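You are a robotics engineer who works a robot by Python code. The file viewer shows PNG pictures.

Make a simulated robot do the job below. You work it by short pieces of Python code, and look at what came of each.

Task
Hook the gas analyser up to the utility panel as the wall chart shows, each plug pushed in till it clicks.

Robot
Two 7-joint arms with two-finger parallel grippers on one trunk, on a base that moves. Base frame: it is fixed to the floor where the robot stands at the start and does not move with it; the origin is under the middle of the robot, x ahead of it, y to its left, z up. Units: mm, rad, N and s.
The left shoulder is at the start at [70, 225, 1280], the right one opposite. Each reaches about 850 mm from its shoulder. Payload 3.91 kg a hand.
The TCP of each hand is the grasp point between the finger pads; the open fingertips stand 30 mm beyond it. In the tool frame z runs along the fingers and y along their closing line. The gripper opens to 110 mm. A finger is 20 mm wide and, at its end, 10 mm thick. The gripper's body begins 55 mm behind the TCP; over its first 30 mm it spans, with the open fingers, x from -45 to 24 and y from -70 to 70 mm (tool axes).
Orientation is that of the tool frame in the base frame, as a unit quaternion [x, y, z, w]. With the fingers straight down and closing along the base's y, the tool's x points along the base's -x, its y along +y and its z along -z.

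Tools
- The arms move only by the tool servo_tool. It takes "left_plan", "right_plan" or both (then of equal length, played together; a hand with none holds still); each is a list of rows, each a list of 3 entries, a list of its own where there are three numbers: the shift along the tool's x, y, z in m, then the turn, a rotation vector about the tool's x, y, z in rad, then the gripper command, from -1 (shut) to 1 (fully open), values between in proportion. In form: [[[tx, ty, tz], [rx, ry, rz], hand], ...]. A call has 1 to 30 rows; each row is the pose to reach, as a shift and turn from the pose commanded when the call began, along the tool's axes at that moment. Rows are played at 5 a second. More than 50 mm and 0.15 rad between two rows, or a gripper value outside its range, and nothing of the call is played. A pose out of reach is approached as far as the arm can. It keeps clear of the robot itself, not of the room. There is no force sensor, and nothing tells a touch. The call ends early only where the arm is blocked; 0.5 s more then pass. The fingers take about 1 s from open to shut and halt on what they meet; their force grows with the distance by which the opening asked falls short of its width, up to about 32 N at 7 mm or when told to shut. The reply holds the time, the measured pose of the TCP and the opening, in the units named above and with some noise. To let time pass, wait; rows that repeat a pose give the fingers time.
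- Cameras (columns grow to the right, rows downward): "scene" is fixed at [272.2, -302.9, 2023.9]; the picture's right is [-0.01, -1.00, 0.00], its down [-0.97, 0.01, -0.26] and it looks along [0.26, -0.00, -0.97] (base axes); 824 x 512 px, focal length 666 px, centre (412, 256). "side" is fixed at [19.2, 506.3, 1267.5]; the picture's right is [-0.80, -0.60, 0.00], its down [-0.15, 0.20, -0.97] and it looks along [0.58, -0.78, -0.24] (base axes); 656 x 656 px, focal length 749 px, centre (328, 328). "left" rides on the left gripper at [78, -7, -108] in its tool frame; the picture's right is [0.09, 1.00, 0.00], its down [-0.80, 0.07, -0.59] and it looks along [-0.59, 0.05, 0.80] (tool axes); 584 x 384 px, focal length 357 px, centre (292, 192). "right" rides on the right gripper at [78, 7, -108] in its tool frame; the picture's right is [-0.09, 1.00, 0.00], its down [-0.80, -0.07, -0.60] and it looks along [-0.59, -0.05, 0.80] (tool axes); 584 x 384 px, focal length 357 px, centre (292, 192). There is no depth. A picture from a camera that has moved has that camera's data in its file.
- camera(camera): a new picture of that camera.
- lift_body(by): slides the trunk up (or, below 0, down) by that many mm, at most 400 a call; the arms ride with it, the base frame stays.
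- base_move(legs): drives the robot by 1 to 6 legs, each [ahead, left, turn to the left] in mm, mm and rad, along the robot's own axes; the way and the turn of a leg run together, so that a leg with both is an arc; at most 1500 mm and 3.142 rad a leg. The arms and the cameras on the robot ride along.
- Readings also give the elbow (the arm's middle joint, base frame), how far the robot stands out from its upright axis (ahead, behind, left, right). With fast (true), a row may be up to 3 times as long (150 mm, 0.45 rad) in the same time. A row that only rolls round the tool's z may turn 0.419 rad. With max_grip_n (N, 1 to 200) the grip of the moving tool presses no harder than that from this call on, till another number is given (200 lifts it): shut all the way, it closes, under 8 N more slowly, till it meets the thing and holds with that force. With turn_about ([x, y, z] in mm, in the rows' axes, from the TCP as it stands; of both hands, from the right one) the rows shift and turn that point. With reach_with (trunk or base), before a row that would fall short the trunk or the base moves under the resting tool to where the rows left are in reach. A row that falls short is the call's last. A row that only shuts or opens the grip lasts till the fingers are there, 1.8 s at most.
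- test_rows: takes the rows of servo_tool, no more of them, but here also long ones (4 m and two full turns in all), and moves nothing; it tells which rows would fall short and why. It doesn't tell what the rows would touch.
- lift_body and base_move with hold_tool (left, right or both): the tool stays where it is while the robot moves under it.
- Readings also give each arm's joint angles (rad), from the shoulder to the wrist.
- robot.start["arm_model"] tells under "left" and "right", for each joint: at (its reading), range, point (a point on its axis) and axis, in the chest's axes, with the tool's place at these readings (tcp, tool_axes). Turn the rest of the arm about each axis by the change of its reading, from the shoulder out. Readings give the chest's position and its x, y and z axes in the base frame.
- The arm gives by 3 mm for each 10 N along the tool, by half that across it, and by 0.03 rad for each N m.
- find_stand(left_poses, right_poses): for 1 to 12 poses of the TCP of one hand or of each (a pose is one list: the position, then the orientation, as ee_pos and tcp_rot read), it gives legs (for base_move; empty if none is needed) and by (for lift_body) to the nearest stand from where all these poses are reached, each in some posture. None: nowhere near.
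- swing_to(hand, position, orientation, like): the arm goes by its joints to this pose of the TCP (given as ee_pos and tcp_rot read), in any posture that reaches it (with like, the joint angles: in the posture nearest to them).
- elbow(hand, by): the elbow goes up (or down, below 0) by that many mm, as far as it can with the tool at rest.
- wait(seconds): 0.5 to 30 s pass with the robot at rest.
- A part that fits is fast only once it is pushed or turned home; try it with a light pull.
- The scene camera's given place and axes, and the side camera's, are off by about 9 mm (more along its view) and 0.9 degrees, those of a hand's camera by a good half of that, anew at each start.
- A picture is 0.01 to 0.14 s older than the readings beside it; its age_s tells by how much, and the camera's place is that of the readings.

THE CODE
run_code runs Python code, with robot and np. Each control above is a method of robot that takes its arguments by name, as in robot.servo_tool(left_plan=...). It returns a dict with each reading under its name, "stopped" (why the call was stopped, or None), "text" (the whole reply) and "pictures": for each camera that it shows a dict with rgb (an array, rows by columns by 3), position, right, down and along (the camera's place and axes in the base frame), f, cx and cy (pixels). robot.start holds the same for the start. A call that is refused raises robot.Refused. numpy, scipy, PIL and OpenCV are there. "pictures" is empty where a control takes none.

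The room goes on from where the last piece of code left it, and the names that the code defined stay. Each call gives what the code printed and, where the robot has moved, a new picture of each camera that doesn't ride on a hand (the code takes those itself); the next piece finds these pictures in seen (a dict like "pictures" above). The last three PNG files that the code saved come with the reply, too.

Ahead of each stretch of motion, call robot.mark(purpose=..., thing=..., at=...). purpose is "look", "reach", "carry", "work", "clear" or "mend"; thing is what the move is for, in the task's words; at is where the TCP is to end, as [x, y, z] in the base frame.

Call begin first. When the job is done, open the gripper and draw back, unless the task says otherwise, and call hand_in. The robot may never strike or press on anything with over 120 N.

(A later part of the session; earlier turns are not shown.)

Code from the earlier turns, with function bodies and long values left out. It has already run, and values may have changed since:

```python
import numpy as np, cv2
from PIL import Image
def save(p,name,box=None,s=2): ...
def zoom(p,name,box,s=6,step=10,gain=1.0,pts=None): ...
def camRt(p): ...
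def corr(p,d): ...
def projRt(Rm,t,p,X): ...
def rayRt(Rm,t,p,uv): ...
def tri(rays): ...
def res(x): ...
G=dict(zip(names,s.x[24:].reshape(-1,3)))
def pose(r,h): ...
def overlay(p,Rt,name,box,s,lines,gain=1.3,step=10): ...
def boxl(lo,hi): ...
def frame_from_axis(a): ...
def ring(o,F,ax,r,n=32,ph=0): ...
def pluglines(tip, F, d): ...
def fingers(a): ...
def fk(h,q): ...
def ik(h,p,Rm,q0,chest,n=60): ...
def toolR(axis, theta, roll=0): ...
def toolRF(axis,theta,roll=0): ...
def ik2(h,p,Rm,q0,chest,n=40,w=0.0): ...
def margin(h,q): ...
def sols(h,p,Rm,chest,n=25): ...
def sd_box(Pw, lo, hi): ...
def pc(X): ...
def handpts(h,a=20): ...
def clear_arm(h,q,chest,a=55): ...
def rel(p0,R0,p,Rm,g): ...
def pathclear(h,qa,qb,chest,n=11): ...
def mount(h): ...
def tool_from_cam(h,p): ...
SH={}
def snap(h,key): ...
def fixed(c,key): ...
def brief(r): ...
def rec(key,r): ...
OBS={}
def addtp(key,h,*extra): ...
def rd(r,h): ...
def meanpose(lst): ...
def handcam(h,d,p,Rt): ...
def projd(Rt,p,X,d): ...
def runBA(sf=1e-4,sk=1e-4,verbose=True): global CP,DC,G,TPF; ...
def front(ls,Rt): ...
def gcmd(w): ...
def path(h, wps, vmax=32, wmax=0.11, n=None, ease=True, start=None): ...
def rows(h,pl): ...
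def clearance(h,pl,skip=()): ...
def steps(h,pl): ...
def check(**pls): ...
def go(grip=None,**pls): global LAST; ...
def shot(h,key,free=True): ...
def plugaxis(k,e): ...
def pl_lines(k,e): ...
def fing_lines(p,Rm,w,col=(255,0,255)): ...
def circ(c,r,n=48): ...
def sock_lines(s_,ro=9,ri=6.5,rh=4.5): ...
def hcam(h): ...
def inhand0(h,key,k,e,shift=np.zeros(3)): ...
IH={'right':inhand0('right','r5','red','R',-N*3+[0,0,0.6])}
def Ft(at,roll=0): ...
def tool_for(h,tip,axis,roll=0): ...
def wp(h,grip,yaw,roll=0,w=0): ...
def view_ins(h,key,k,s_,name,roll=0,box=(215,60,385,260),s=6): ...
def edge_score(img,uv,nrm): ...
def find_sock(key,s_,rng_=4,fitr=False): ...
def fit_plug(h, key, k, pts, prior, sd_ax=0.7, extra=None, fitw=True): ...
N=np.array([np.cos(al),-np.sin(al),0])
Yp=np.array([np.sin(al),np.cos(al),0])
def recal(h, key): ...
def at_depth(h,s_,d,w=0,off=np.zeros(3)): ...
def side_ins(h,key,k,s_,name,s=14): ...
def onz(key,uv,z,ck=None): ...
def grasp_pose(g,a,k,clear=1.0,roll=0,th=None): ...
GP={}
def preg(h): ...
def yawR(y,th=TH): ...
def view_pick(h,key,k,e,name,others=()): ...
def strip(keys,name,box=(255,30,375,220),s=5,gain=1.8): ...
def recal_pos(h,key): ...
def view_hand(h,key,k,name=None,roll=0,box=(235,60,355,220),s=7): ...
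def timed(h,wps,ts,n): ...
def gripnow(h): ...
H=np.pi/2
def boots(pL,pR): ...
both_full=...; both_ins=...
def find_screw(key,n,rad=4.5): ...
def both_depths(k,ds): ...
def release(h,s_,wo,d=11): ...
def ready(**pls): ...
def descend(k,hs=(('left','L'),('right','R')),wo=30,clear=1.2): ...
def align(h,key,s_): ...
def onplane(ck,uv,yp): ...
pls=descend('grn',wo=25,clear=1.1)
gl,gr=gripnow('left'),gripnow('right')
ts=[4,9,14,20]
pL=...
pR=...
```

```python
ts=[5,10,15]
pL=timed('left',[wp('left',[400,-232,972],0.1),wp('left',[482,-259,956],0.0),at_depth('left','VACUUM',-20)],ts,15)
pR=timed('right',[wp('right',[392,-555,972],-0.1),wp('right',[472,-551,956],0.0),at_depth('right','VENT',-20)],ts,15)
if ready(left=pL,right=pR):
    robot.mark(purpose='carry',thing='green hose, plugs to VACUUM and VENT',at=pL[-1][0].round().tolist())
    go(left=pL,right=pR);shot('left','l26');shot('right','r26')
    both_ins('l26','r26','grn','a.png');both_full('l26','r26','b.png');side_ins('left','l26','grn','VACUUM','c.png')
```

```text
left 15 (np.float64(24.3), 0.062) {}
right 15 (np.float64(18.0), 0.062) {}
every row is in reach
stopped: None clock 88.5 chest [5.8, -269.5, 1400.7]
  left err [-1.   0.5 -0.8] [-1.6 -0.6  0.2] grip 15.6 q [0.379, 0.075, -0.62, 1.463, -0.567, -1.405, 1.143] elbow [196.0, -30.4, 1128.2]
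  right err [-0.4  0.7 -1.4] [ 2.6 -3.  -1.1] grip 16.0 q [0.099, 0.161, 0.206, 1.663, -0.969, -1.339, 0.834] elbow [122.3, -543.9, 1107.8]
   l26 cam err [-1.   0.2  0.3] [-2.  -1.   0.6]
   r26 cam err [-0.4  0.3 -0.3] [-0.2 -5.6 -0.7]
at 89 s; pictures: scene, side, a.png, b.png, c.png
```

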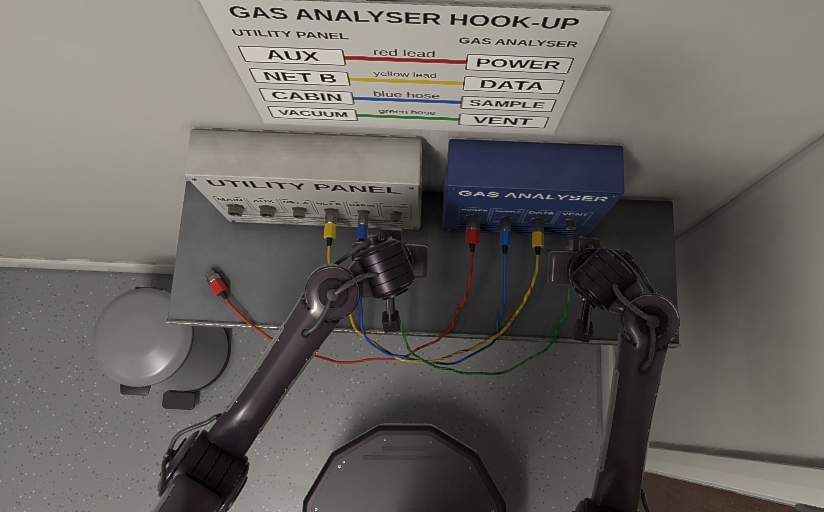

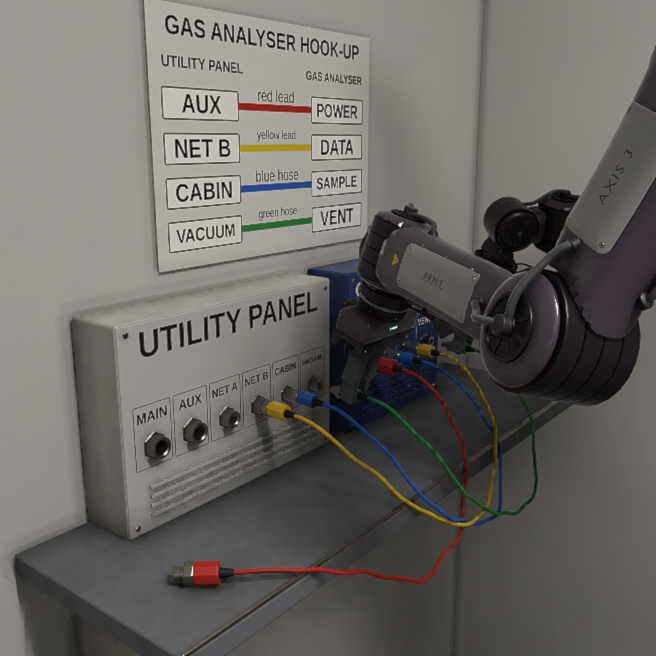

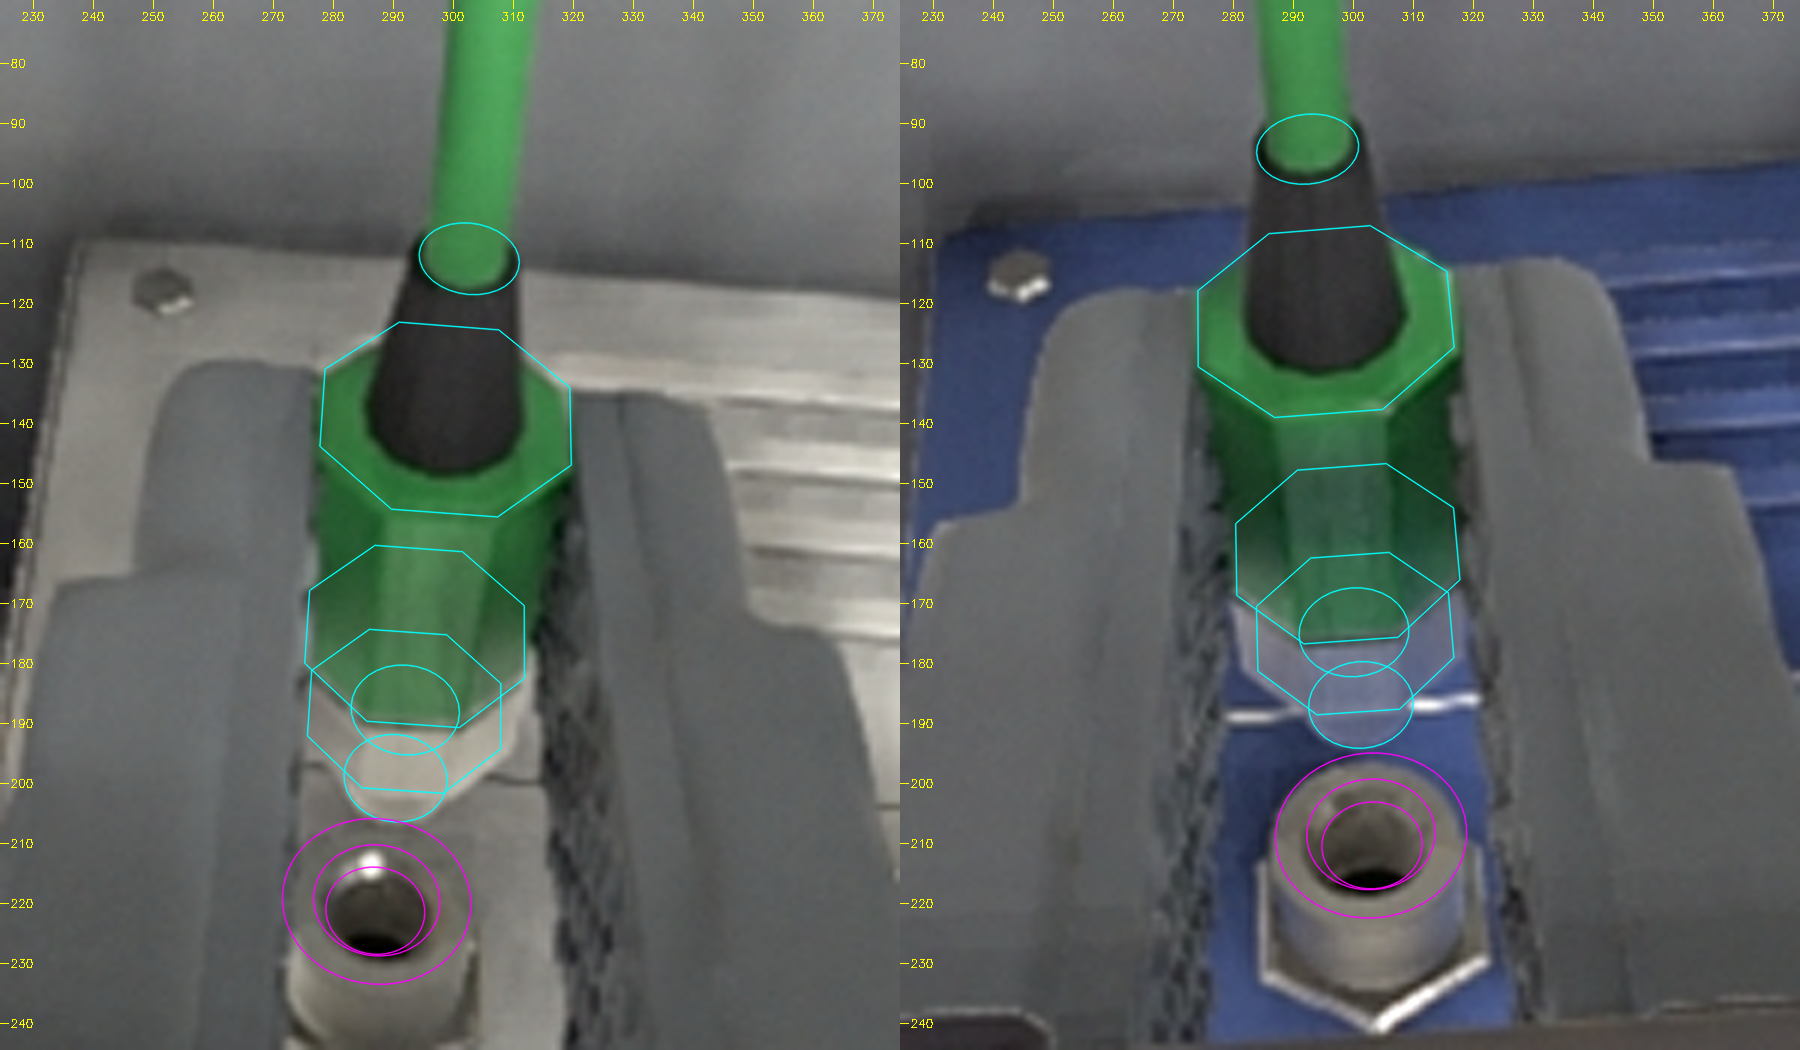

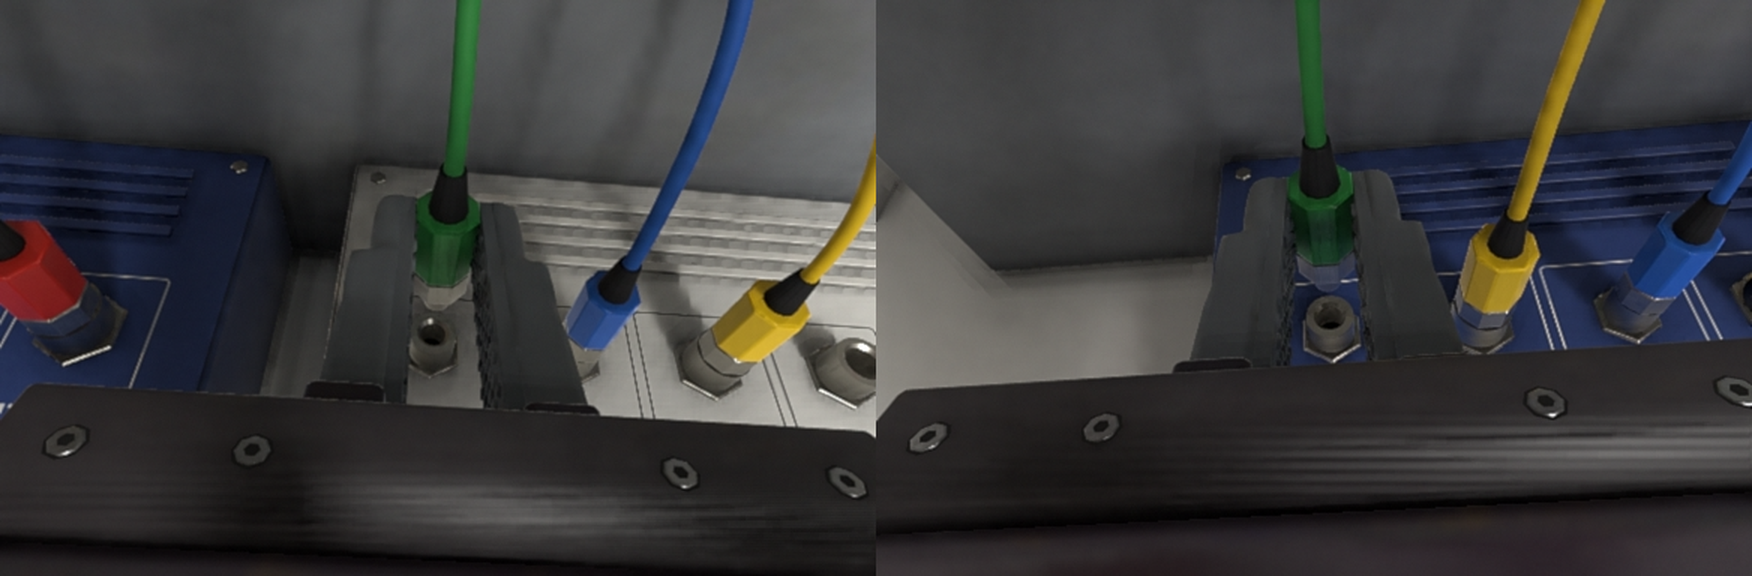

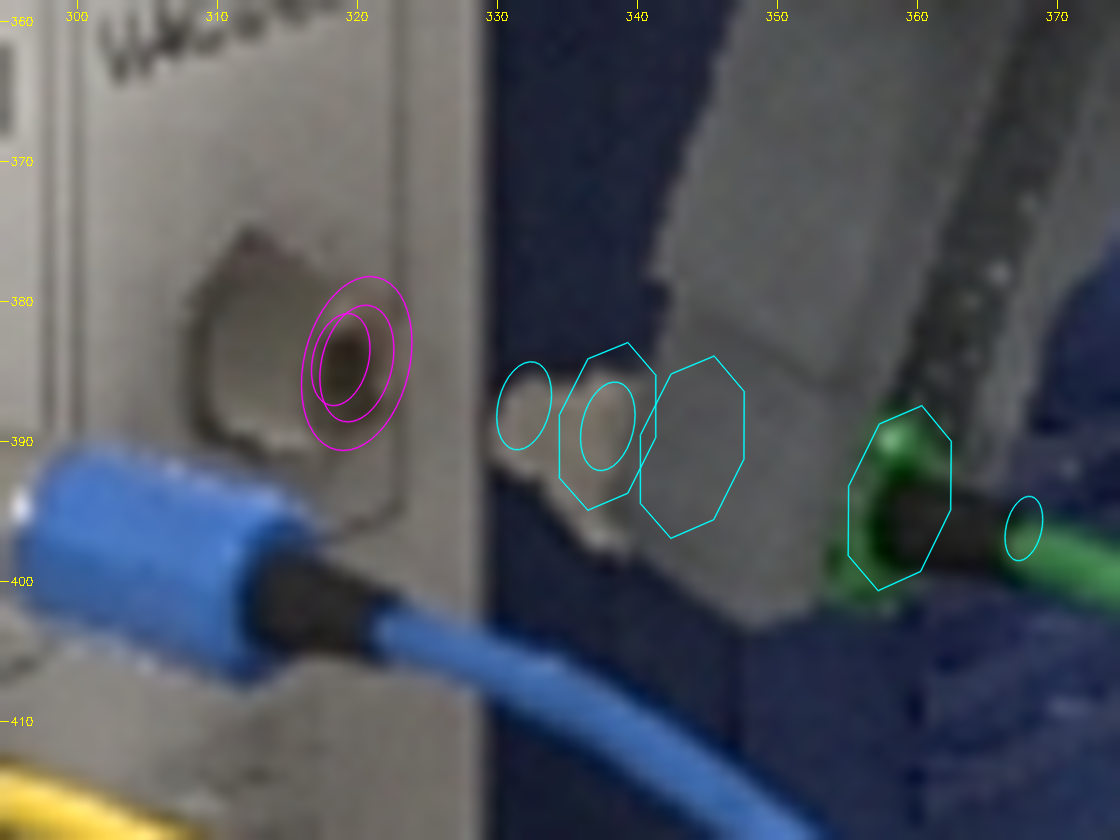

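```python
OBS['l26']={'VACUUM':find_sock('l26','VACUUM'),'U_BR':(251.6,118.1)}
OBS['r26']={'VENT':find_sock('r26','VENT'),'G_BR':(244.3,115.2)}
runBA(verbose=False)
ok=align('left','l26','VACUUM')&align('right','r26','VENT')
if ok:
    recal_pos('left','l26');recal_pos('right','r26')
    IH['left']=(IH['left'][0]+np.array([0.34,0,0.94])*0.6+IH['left'][1]*0.7,IH['left'][1])
    robot.mark(purpose='work',thing='green hose, plugs into VACUUM and VENT',at=at_depth('left','VACUUM',10)[0].round().tolist())
    go(**both_depths('grn',(-15,-9,-4,-1,1.5,4.5,8,11.5,14.5,16,16)));shot('left','l27',free=False);shot('right','r27',free=False)
    strip(['l27','r27'],'a.png',(240,80,360,235),7)
```

```text
l26 VACUUM shift [1.25 1.75] score 7.5 r 8.5 5.7
   r26 VENT shift [-0.75  1.5 ] score 9.5 r 8.5 5.7
cost 76.09635597749919
scene [4.32 2.2  8.27] [-1.12 -0.92 -0.75] [0. 0.]
side [-0.86  2.69  0.43] [0.35 0.67 0.32] [ 0. -0.]
left [-1.48 -2.23  5.1 ] [ 0.14 -0.19  0.19] [ 0. -0.]
right [-2.82  3.7   7.19] [ 0.04  0.29 -0.21] [-0. -0.]
left tip-socket [-21.13  -0.51  -0.69] axis mrad [-0.  -0.3] fit-cmd [-1.05 -0.31 -0.63] resid {'VACUUM': [-0.2, 0.0], 'U_BR': [0.1, -0.3]}
right tip-socket [-20.61   0.61  -0.82] axis mrad [-0.6  2.9] fit-cmd [-0.45  0.52 -0.89] resid {'VENT': [0.1, -0.1], 'G_BR': [-0.0, -0.0]}
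recal left [-1.05 -0.31 -0.63]
recal right [-0.45  0.52 -0.89]
stopped: None clock 90.9 chest [-1.3, -268.5, 1401.5]
  left err [-6.5  1.5 -0.4] [ 0.9  9.2 -1.4] grip 15.6 q [0.473, 0.024, -0.59, 1.307, -0.56, -1.37, 1.096] elbow [222.2, -46.8, 1142.3]
  right err [-5.2  1.6 -0.2] [-1.5  9.3  0.2] grip 16.0 q [0.22, 0.188, 0.157, 1.517, -0.918, -1.33, 0.805] elbow [155.0, -551.5, 1114.8]
   l27 cam err [-5.9  0.4 -0.4] [ 2.5 11.1 -2.9]
   r27 cam err [-5.3  1.2  0.1] [-0.7  9.   2.3]
at 91 s; pictures: scene, side, a.png
```

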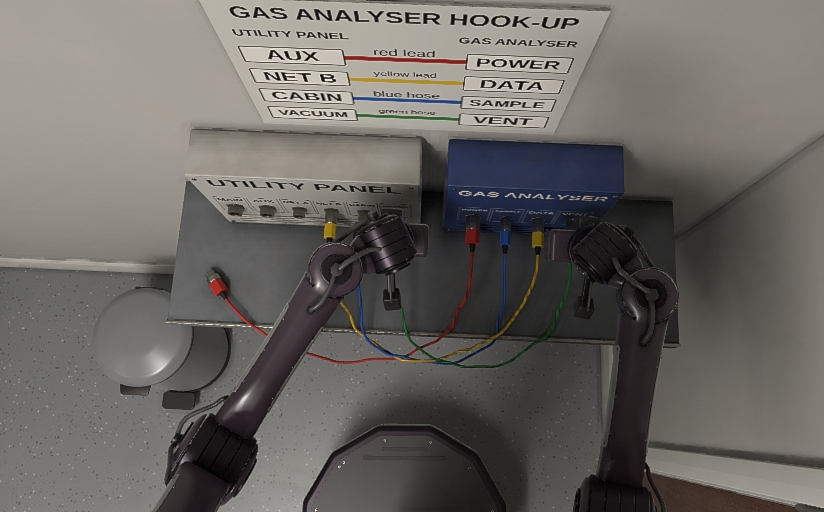

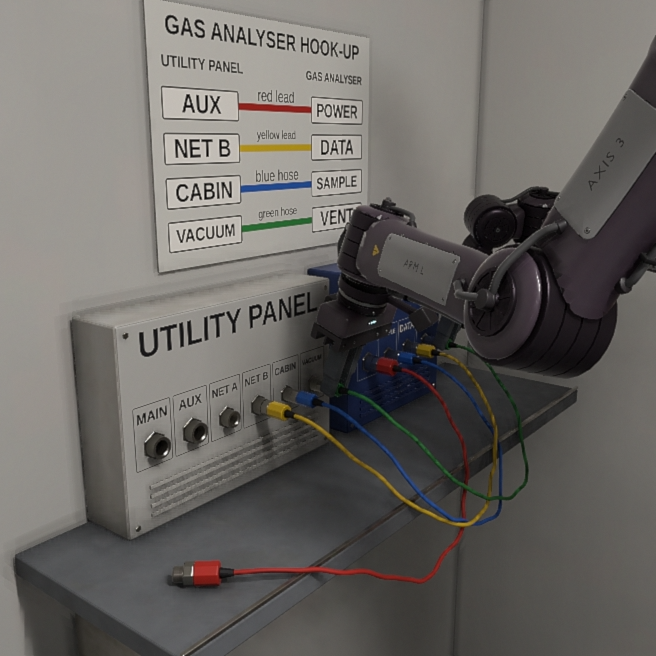

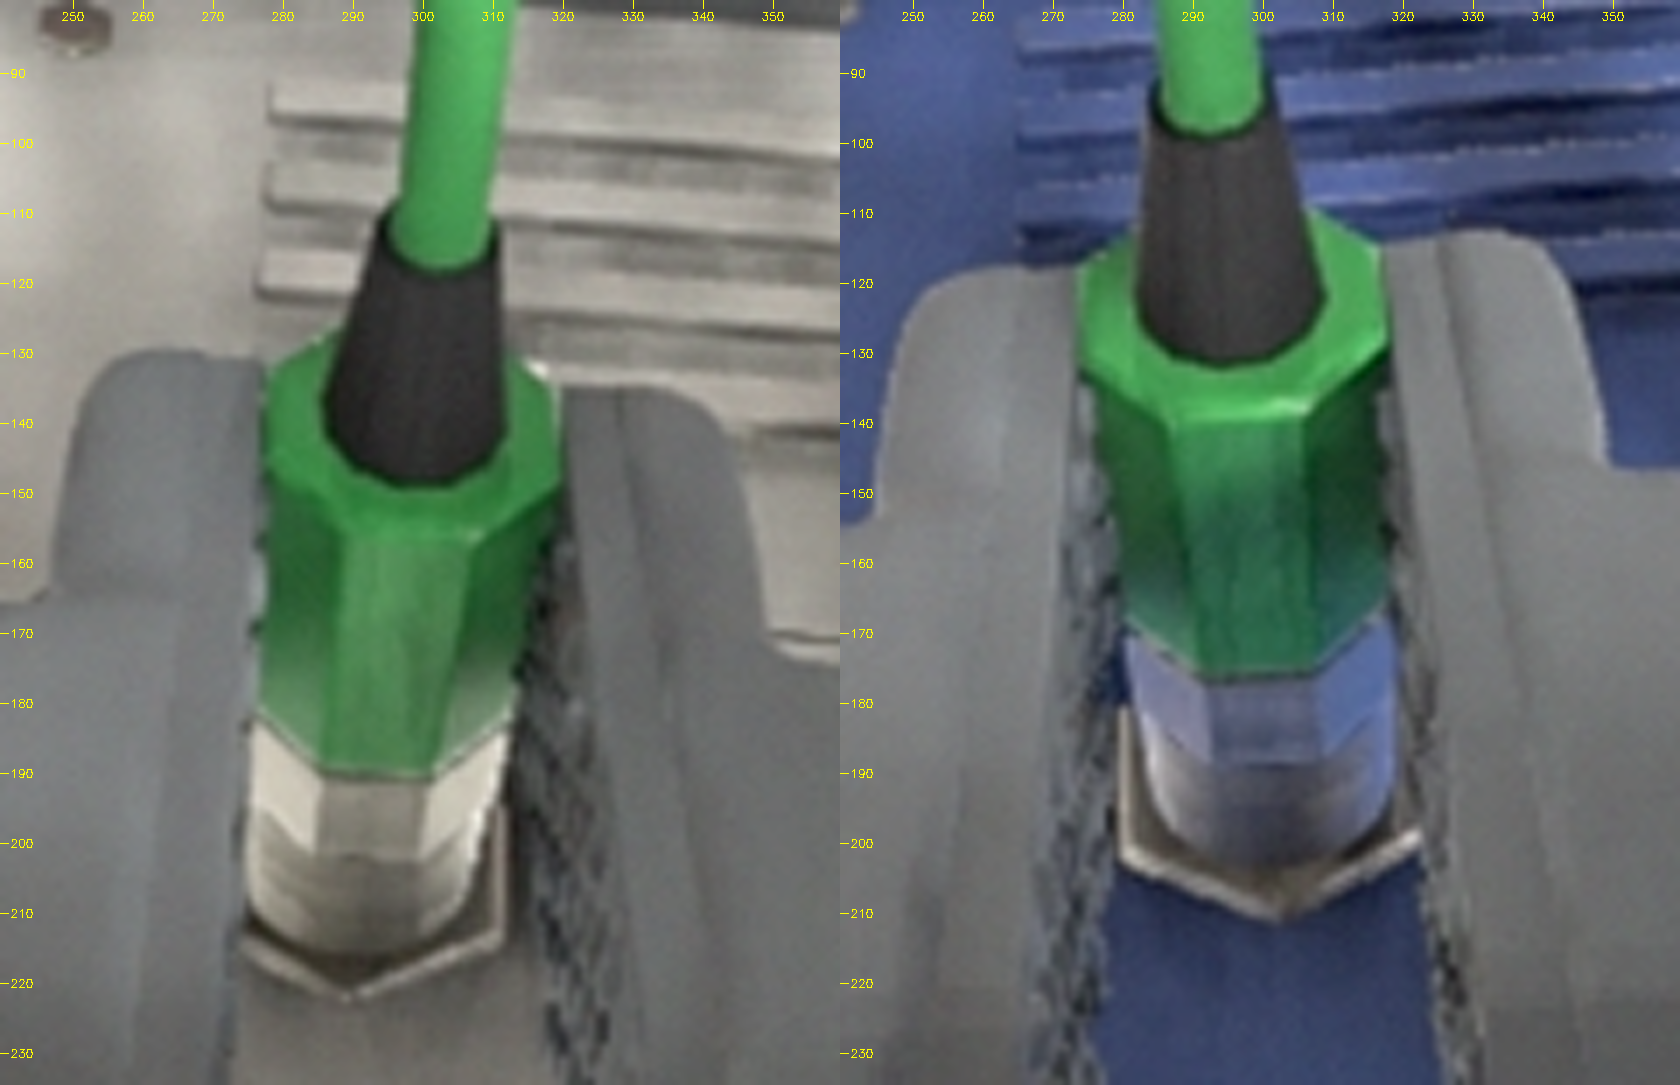

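```python
go(**both_depths('grn',(11.5,8,5.2,5.2)));shot('left','l28',free=False);shot('right','r28',free=False)
strip(['l27','l28','r27','r28'],'a.png',(260,120,335,235),6)
zoom(fixed('side','side28'),'b.png',(160,545,250,600),14,gain=1.5,step=5)
zoom(fixed('scene','scene28'),'c.png',(195,260,245,310),16,gain=1.5,step=5)
```

```text
stopped: None clock 91.8 chest [9.0, -269.8, 1400.1]
  left err [ 4.   1.1 -0.8] [-1.7 -2.9  0.2] grip 15.6 q [0.447, 0.045, -0.604, 1.365, -0.553, -1.375, 1.108] elbow [216.2, -39.4, 1136.9]
  right err [ 4.   0.8 -0.2] [ 2.8 -8.9 -3. ] grip 16.0 q [0.18, 0.187, 0.166, 1.571, -0.92, -1.319, 0.813] elbow [146.7, -548.9, 1114.2]
   l28 cam err [5.  0.5 0.4] [-2.9 -1.8  1.2]
   r28 cam err [6.2 0.6 0.8] [ 3.5 -8.2 -2.4]
at 92 s; pictures: scene, side, a.png, b.png, c.png
```

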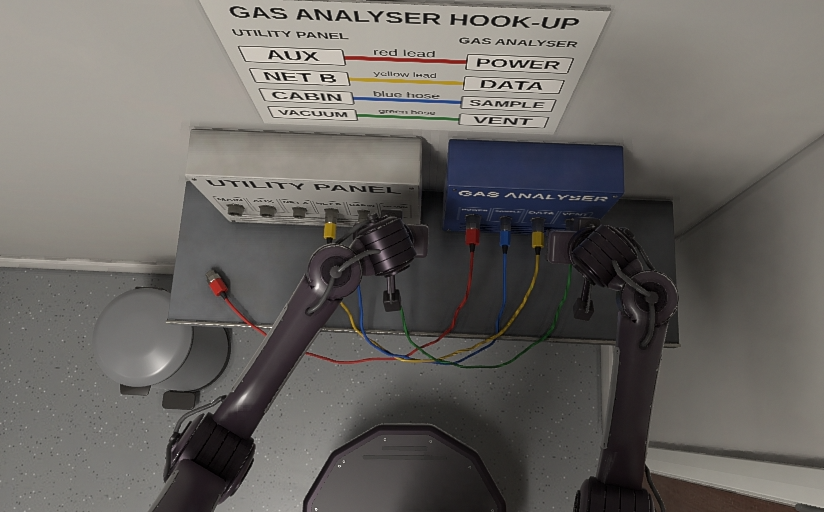

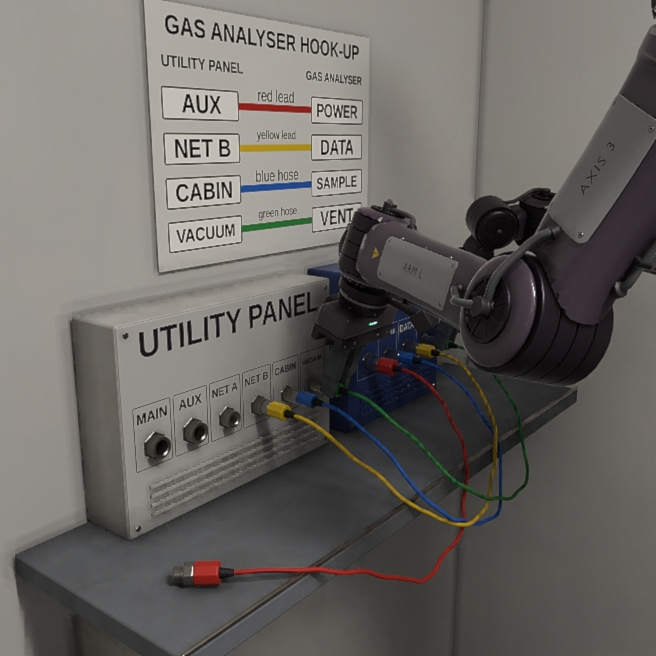

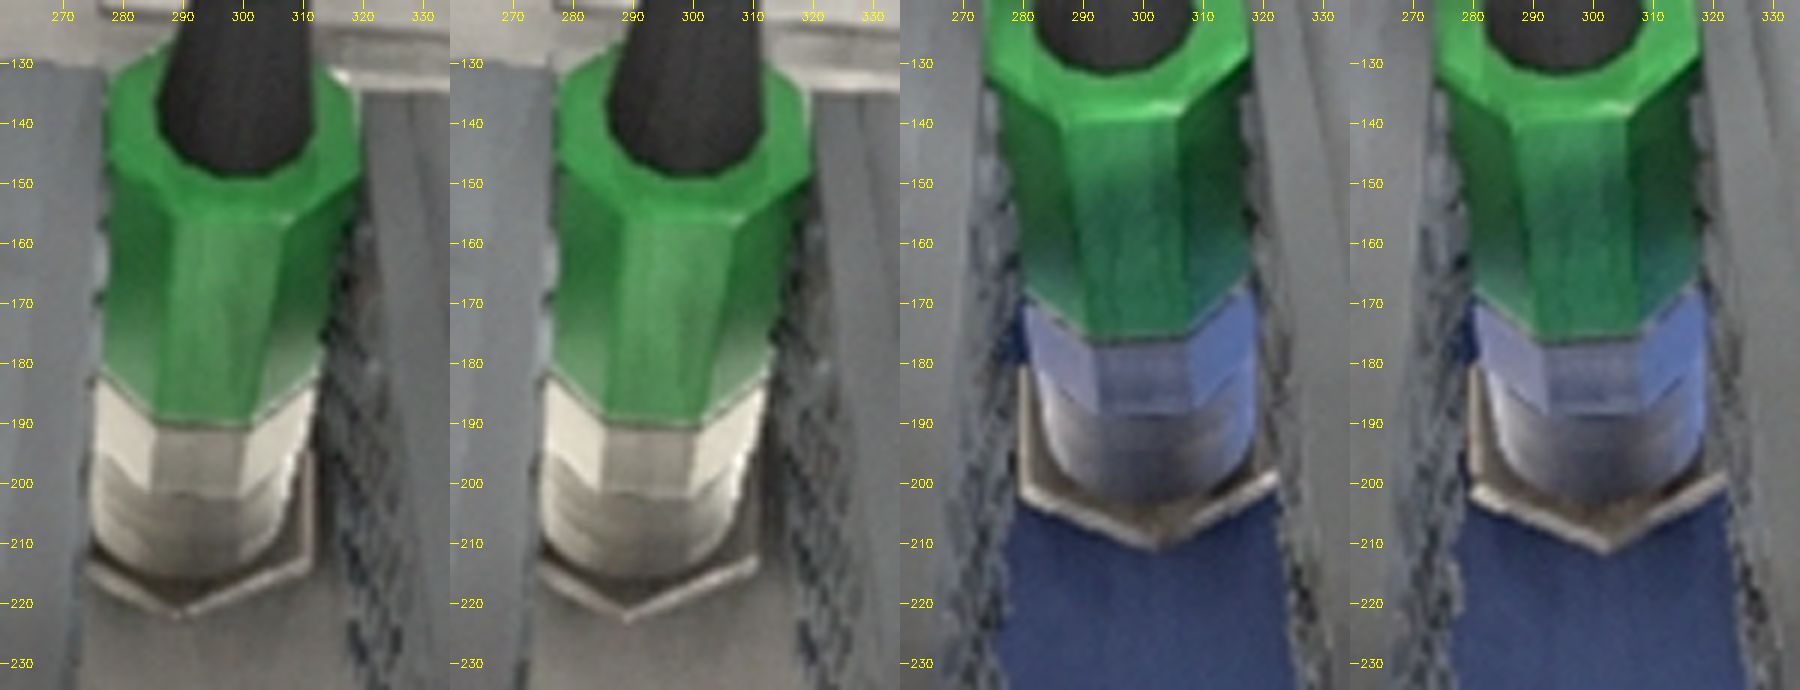

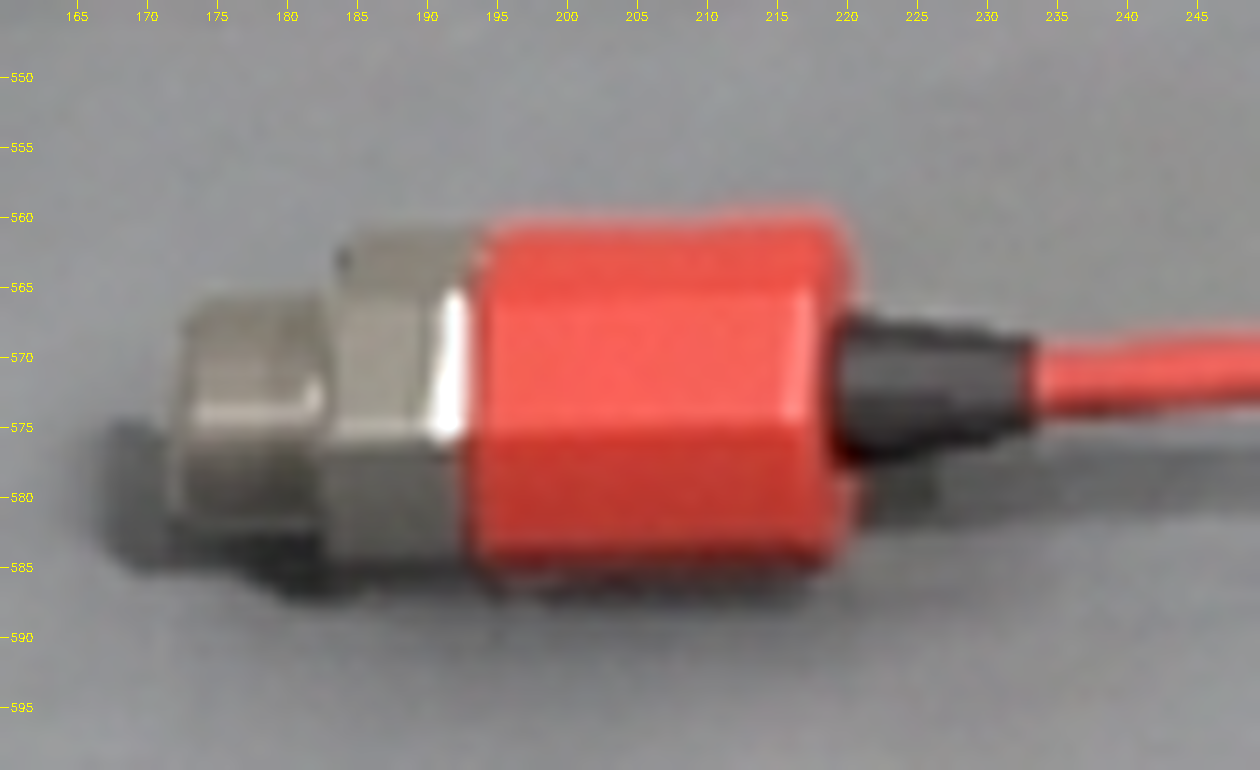

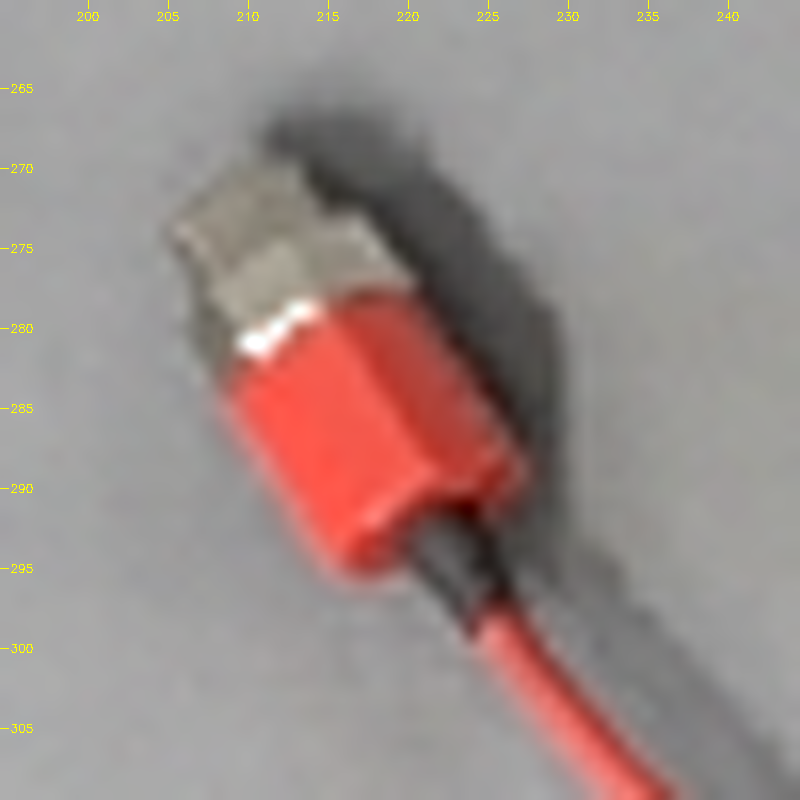

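```python
G0=dict(G)
for n,us,uc in(('redLt',(172.2,574.0),(208.2,271.2)),('redL',(233.3,571.6),(225.5,298.5))):
    print(n,tri([rayRt(*CP['side0'],SH['side0'],us),rayRt(*CP['scene0'],SH['scene0'],uc)]),onz('side0',us,861),onz('scene0',uc,861))
    G[n]=(onz('side0',us,861)*2+onz('scene0',uc,861))/3
g,a=plugaxis('red','L');yw=np.arctan2(a@Yp,a@N);print(g,a,yw,np.linalg.norm(G['redLt']-G['redL']))
pls=dict(left=release('left','VACUUM',32,10.3),right=release('right','VENT',32,10.5))
print({h:clearance(h,pls[h]) for h in pls})
robot.mark(purpose='clear',thing='green hose, plugs in VACUUM and VENT',at=pls['left'][-1][0].round().tolist())
go(**pls);shot('left','l29');shot('right','r29');both_full('l29','r29','a.png')
p,Rm=grasp_pose(g,a,'red');GP['left']=(p,Rm,a)
ts=[7,14,19]
pL=timed('left',[(np.array([505,-130,1018.]),yawR(0.2),32),(preg('left')[0]+[-3,-22,45],yawR(yw-0.03),32),(*preg('left'),32)],ts,19)
pR=timed('right',[(np.array([470,-556,1030.]),yawR(0),60),(np.array([395,-558,1030.]),yawR(0),60),(np.array([365,-558,1028.]),yawR(0),60)],ts,19)
if ready(left=pL,right=pR):
    robot.mark(purpose='reach',thing='red lead, plug for the utility panel',at=GP['left'][0].round().tolist())
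    go(left=pL,right=pR);shot('left','l30')
    view_pick('left','l30','red','L','b.png')
```

```text
redLt [524.27  71.93 859.46] [522.14  73.54 861.  ] [524.09  71.55 861.  ]
redL [475.36  36.91 861.95] [477.06  35.89 861.  ] [475.06  36.85 861.  ]
[497.24  52.69 861.  ] [0.78 0.62 0.  ] 0.7058218079571849 59.13357413645352
{'left': {'util': (22.3, 'conn', 1), 'VACUUM': (11.6, 'f', 0), 'CABIN': (20.9, 'f', 1)}, 'right': {'ana': (21.8, 'conn', 1), 'VENT': (11.1, 'f', 0), 'DATA': (20.4, 'f', 1)}}
stopped: None clock 94.6 chest [5.3, -269.1, 1400.0]
  left err [ 0.9 -0.6  0.6] [-1.7 -2.9  0.2] grip 32.4 q [0.337, 0.009, -0.52, 1.58, -0.613, -1.548, 1.096] elbow [183.4, -49.5, 1122.1]
  right err [-0.4  1.4  1.6] [ 5.  -0.7 -2.7] grip 32.4 q [0.169, -0.058, 0.412, 1.761, -1.127, -1.559, 0.754] elbow [142.4, -485.3, 1107.5]
   l29 cam err [ 0.5  0.9 -1. ] [-1.2 -1.6  2.7]
   r29 cam err [-0.8  2.1  1.3] [ 5.6 -0.  -1.9]
left 19 (np.float64(28.0), 0.089) {}
right 19 (np.float64(12.2), 0.0) {}
every row is in reach
stopped: None clock 101.0 chest [3.7, -268.4, 1399.0]
  left err [-0.2  0.2 -0. ] [-1.9  1.8 -4.8] grip 32.4 q [-0.012, 0.374, -0.084, 1.644, -0.513, -1.312, 1.318] elbow [85.2, 65.2, 1121.0]
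  right err [-0.7  1.1  0.2] [-3.6  1.4 -0.1] grip 59.7 q [-0.417, -0.157, 0.162, 2.318, 0.386, -1.532, -0.572] elbow [-29.6, -447.1, 1120.9]
   l30 cam err [0.6 1.8 0.1] [-1.3  3.4 -5. ]
at 101 s; pictures: scene, side, a.png, b.png
```

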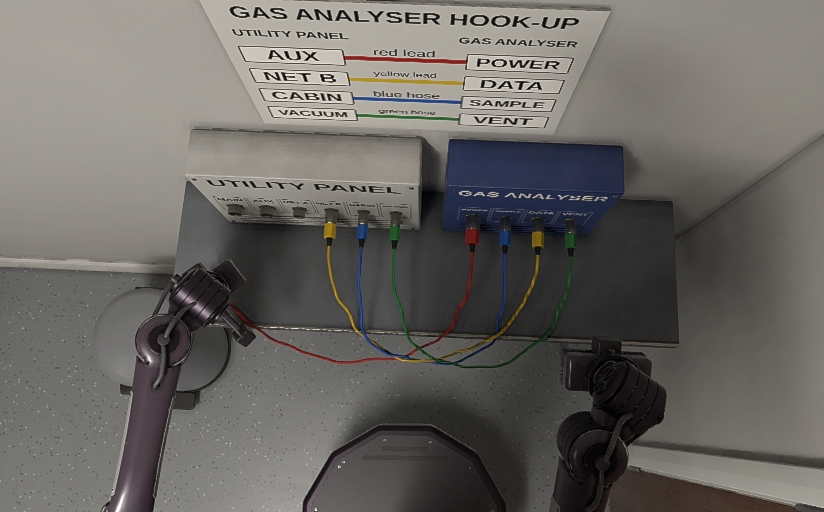

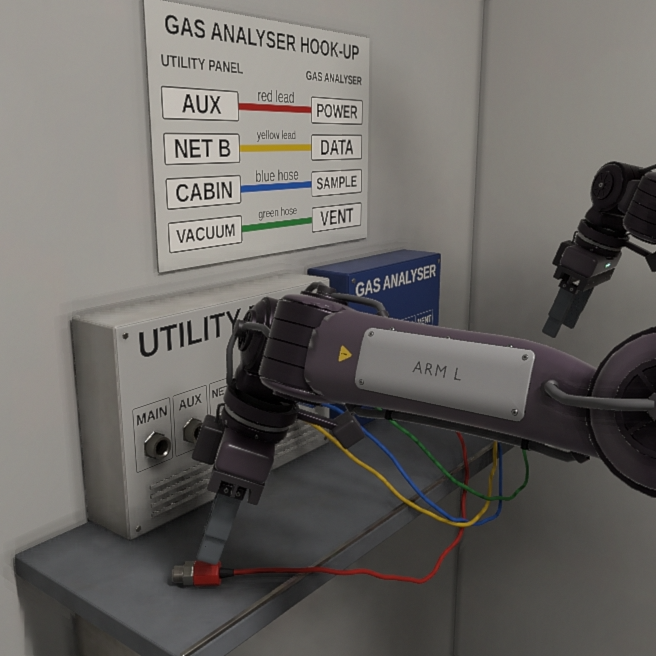

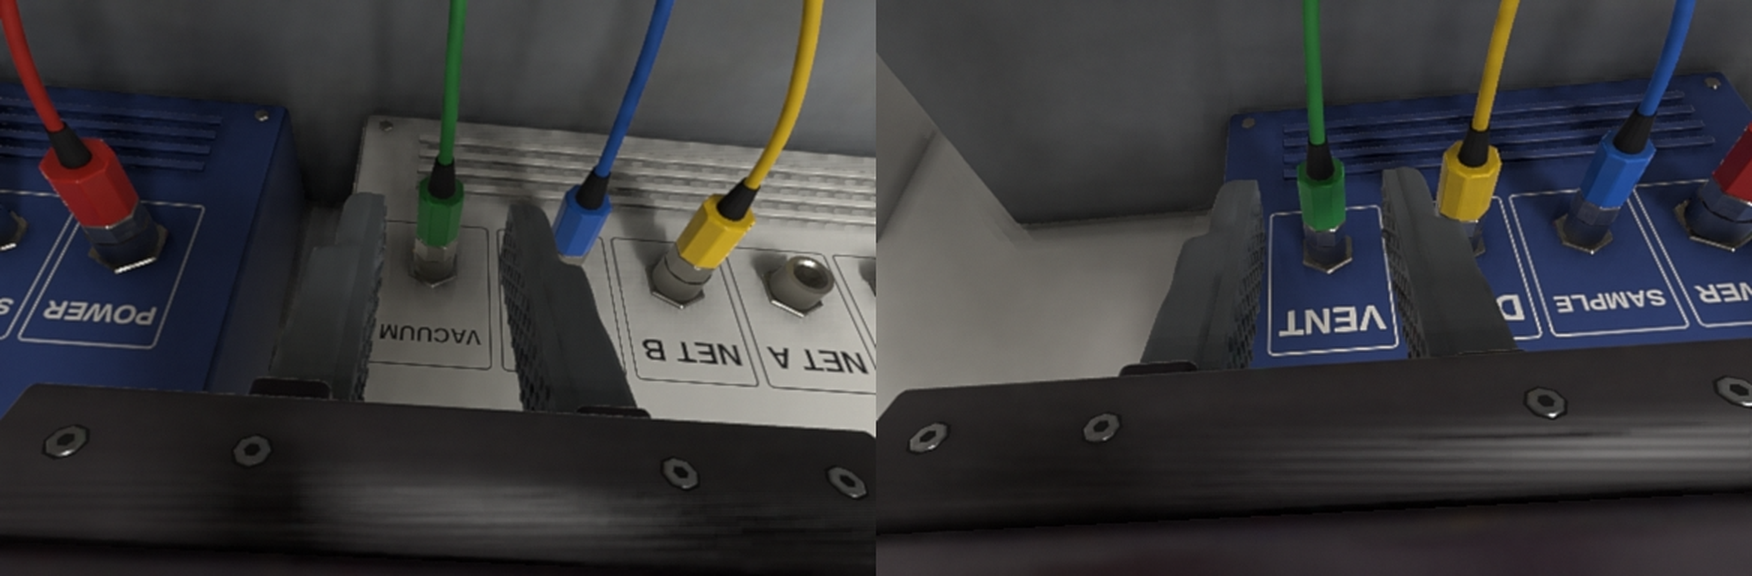

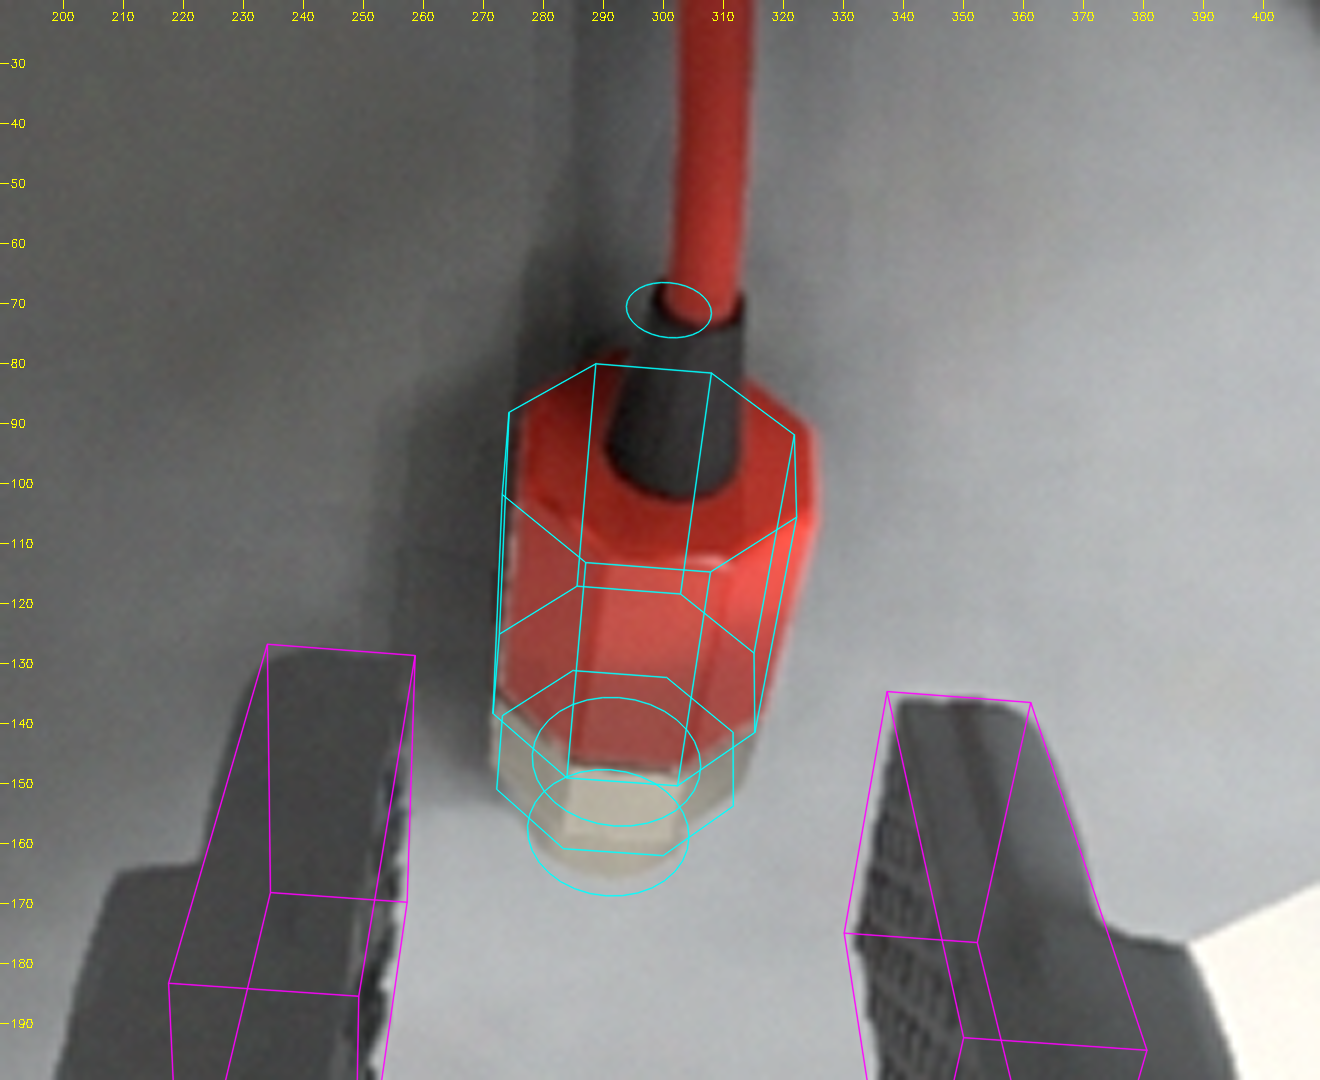

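```python
for n,us,uc,uh in(('redLt',(172.2,574.0),(208.2,271.2),(290.4,155.5)),('redL',(233.3,571.6),(225.5,298.5),(305.8,69.3))):
    print(n,tri([rayRt(*CP['side0'],SH['side0'],us),rayRt(*CP['l30'],SH['l30'],uh)]),tri([rayRt(*CP['side0'],SH['side0'],us),rayRt(*CP['l30'],SH['l30'],uh),rayRt(*CP['scene0'],SH['scene0'],uc)]),onz('l30',uh,861))
    G[n]=onz('l30',uh,861)
print(np.linalg.norm(G['redLt']-G['redL']),plugaxis('red','L'))
view_pick('left','l30','red','L','a.png')
overlay(SH['side28'],CP['side0'],'b.png',(160,545,250,600),14,pl_lines('red','L'))
```

```text
redLt [523.    72.37 859.55] [523.76  72.24 859.23] [520.89  70.81 861.  ]
redL [475.01  37.27 861.95] [475.03  37.01 861.82] [474.78  37.38 861.  ]
56.95683056192834 (array([495.4 ,  52.33, 861.  ]), array([0.81, 0.59, 0.  ]))
at 101 s; pictures: a.png, b.png
```

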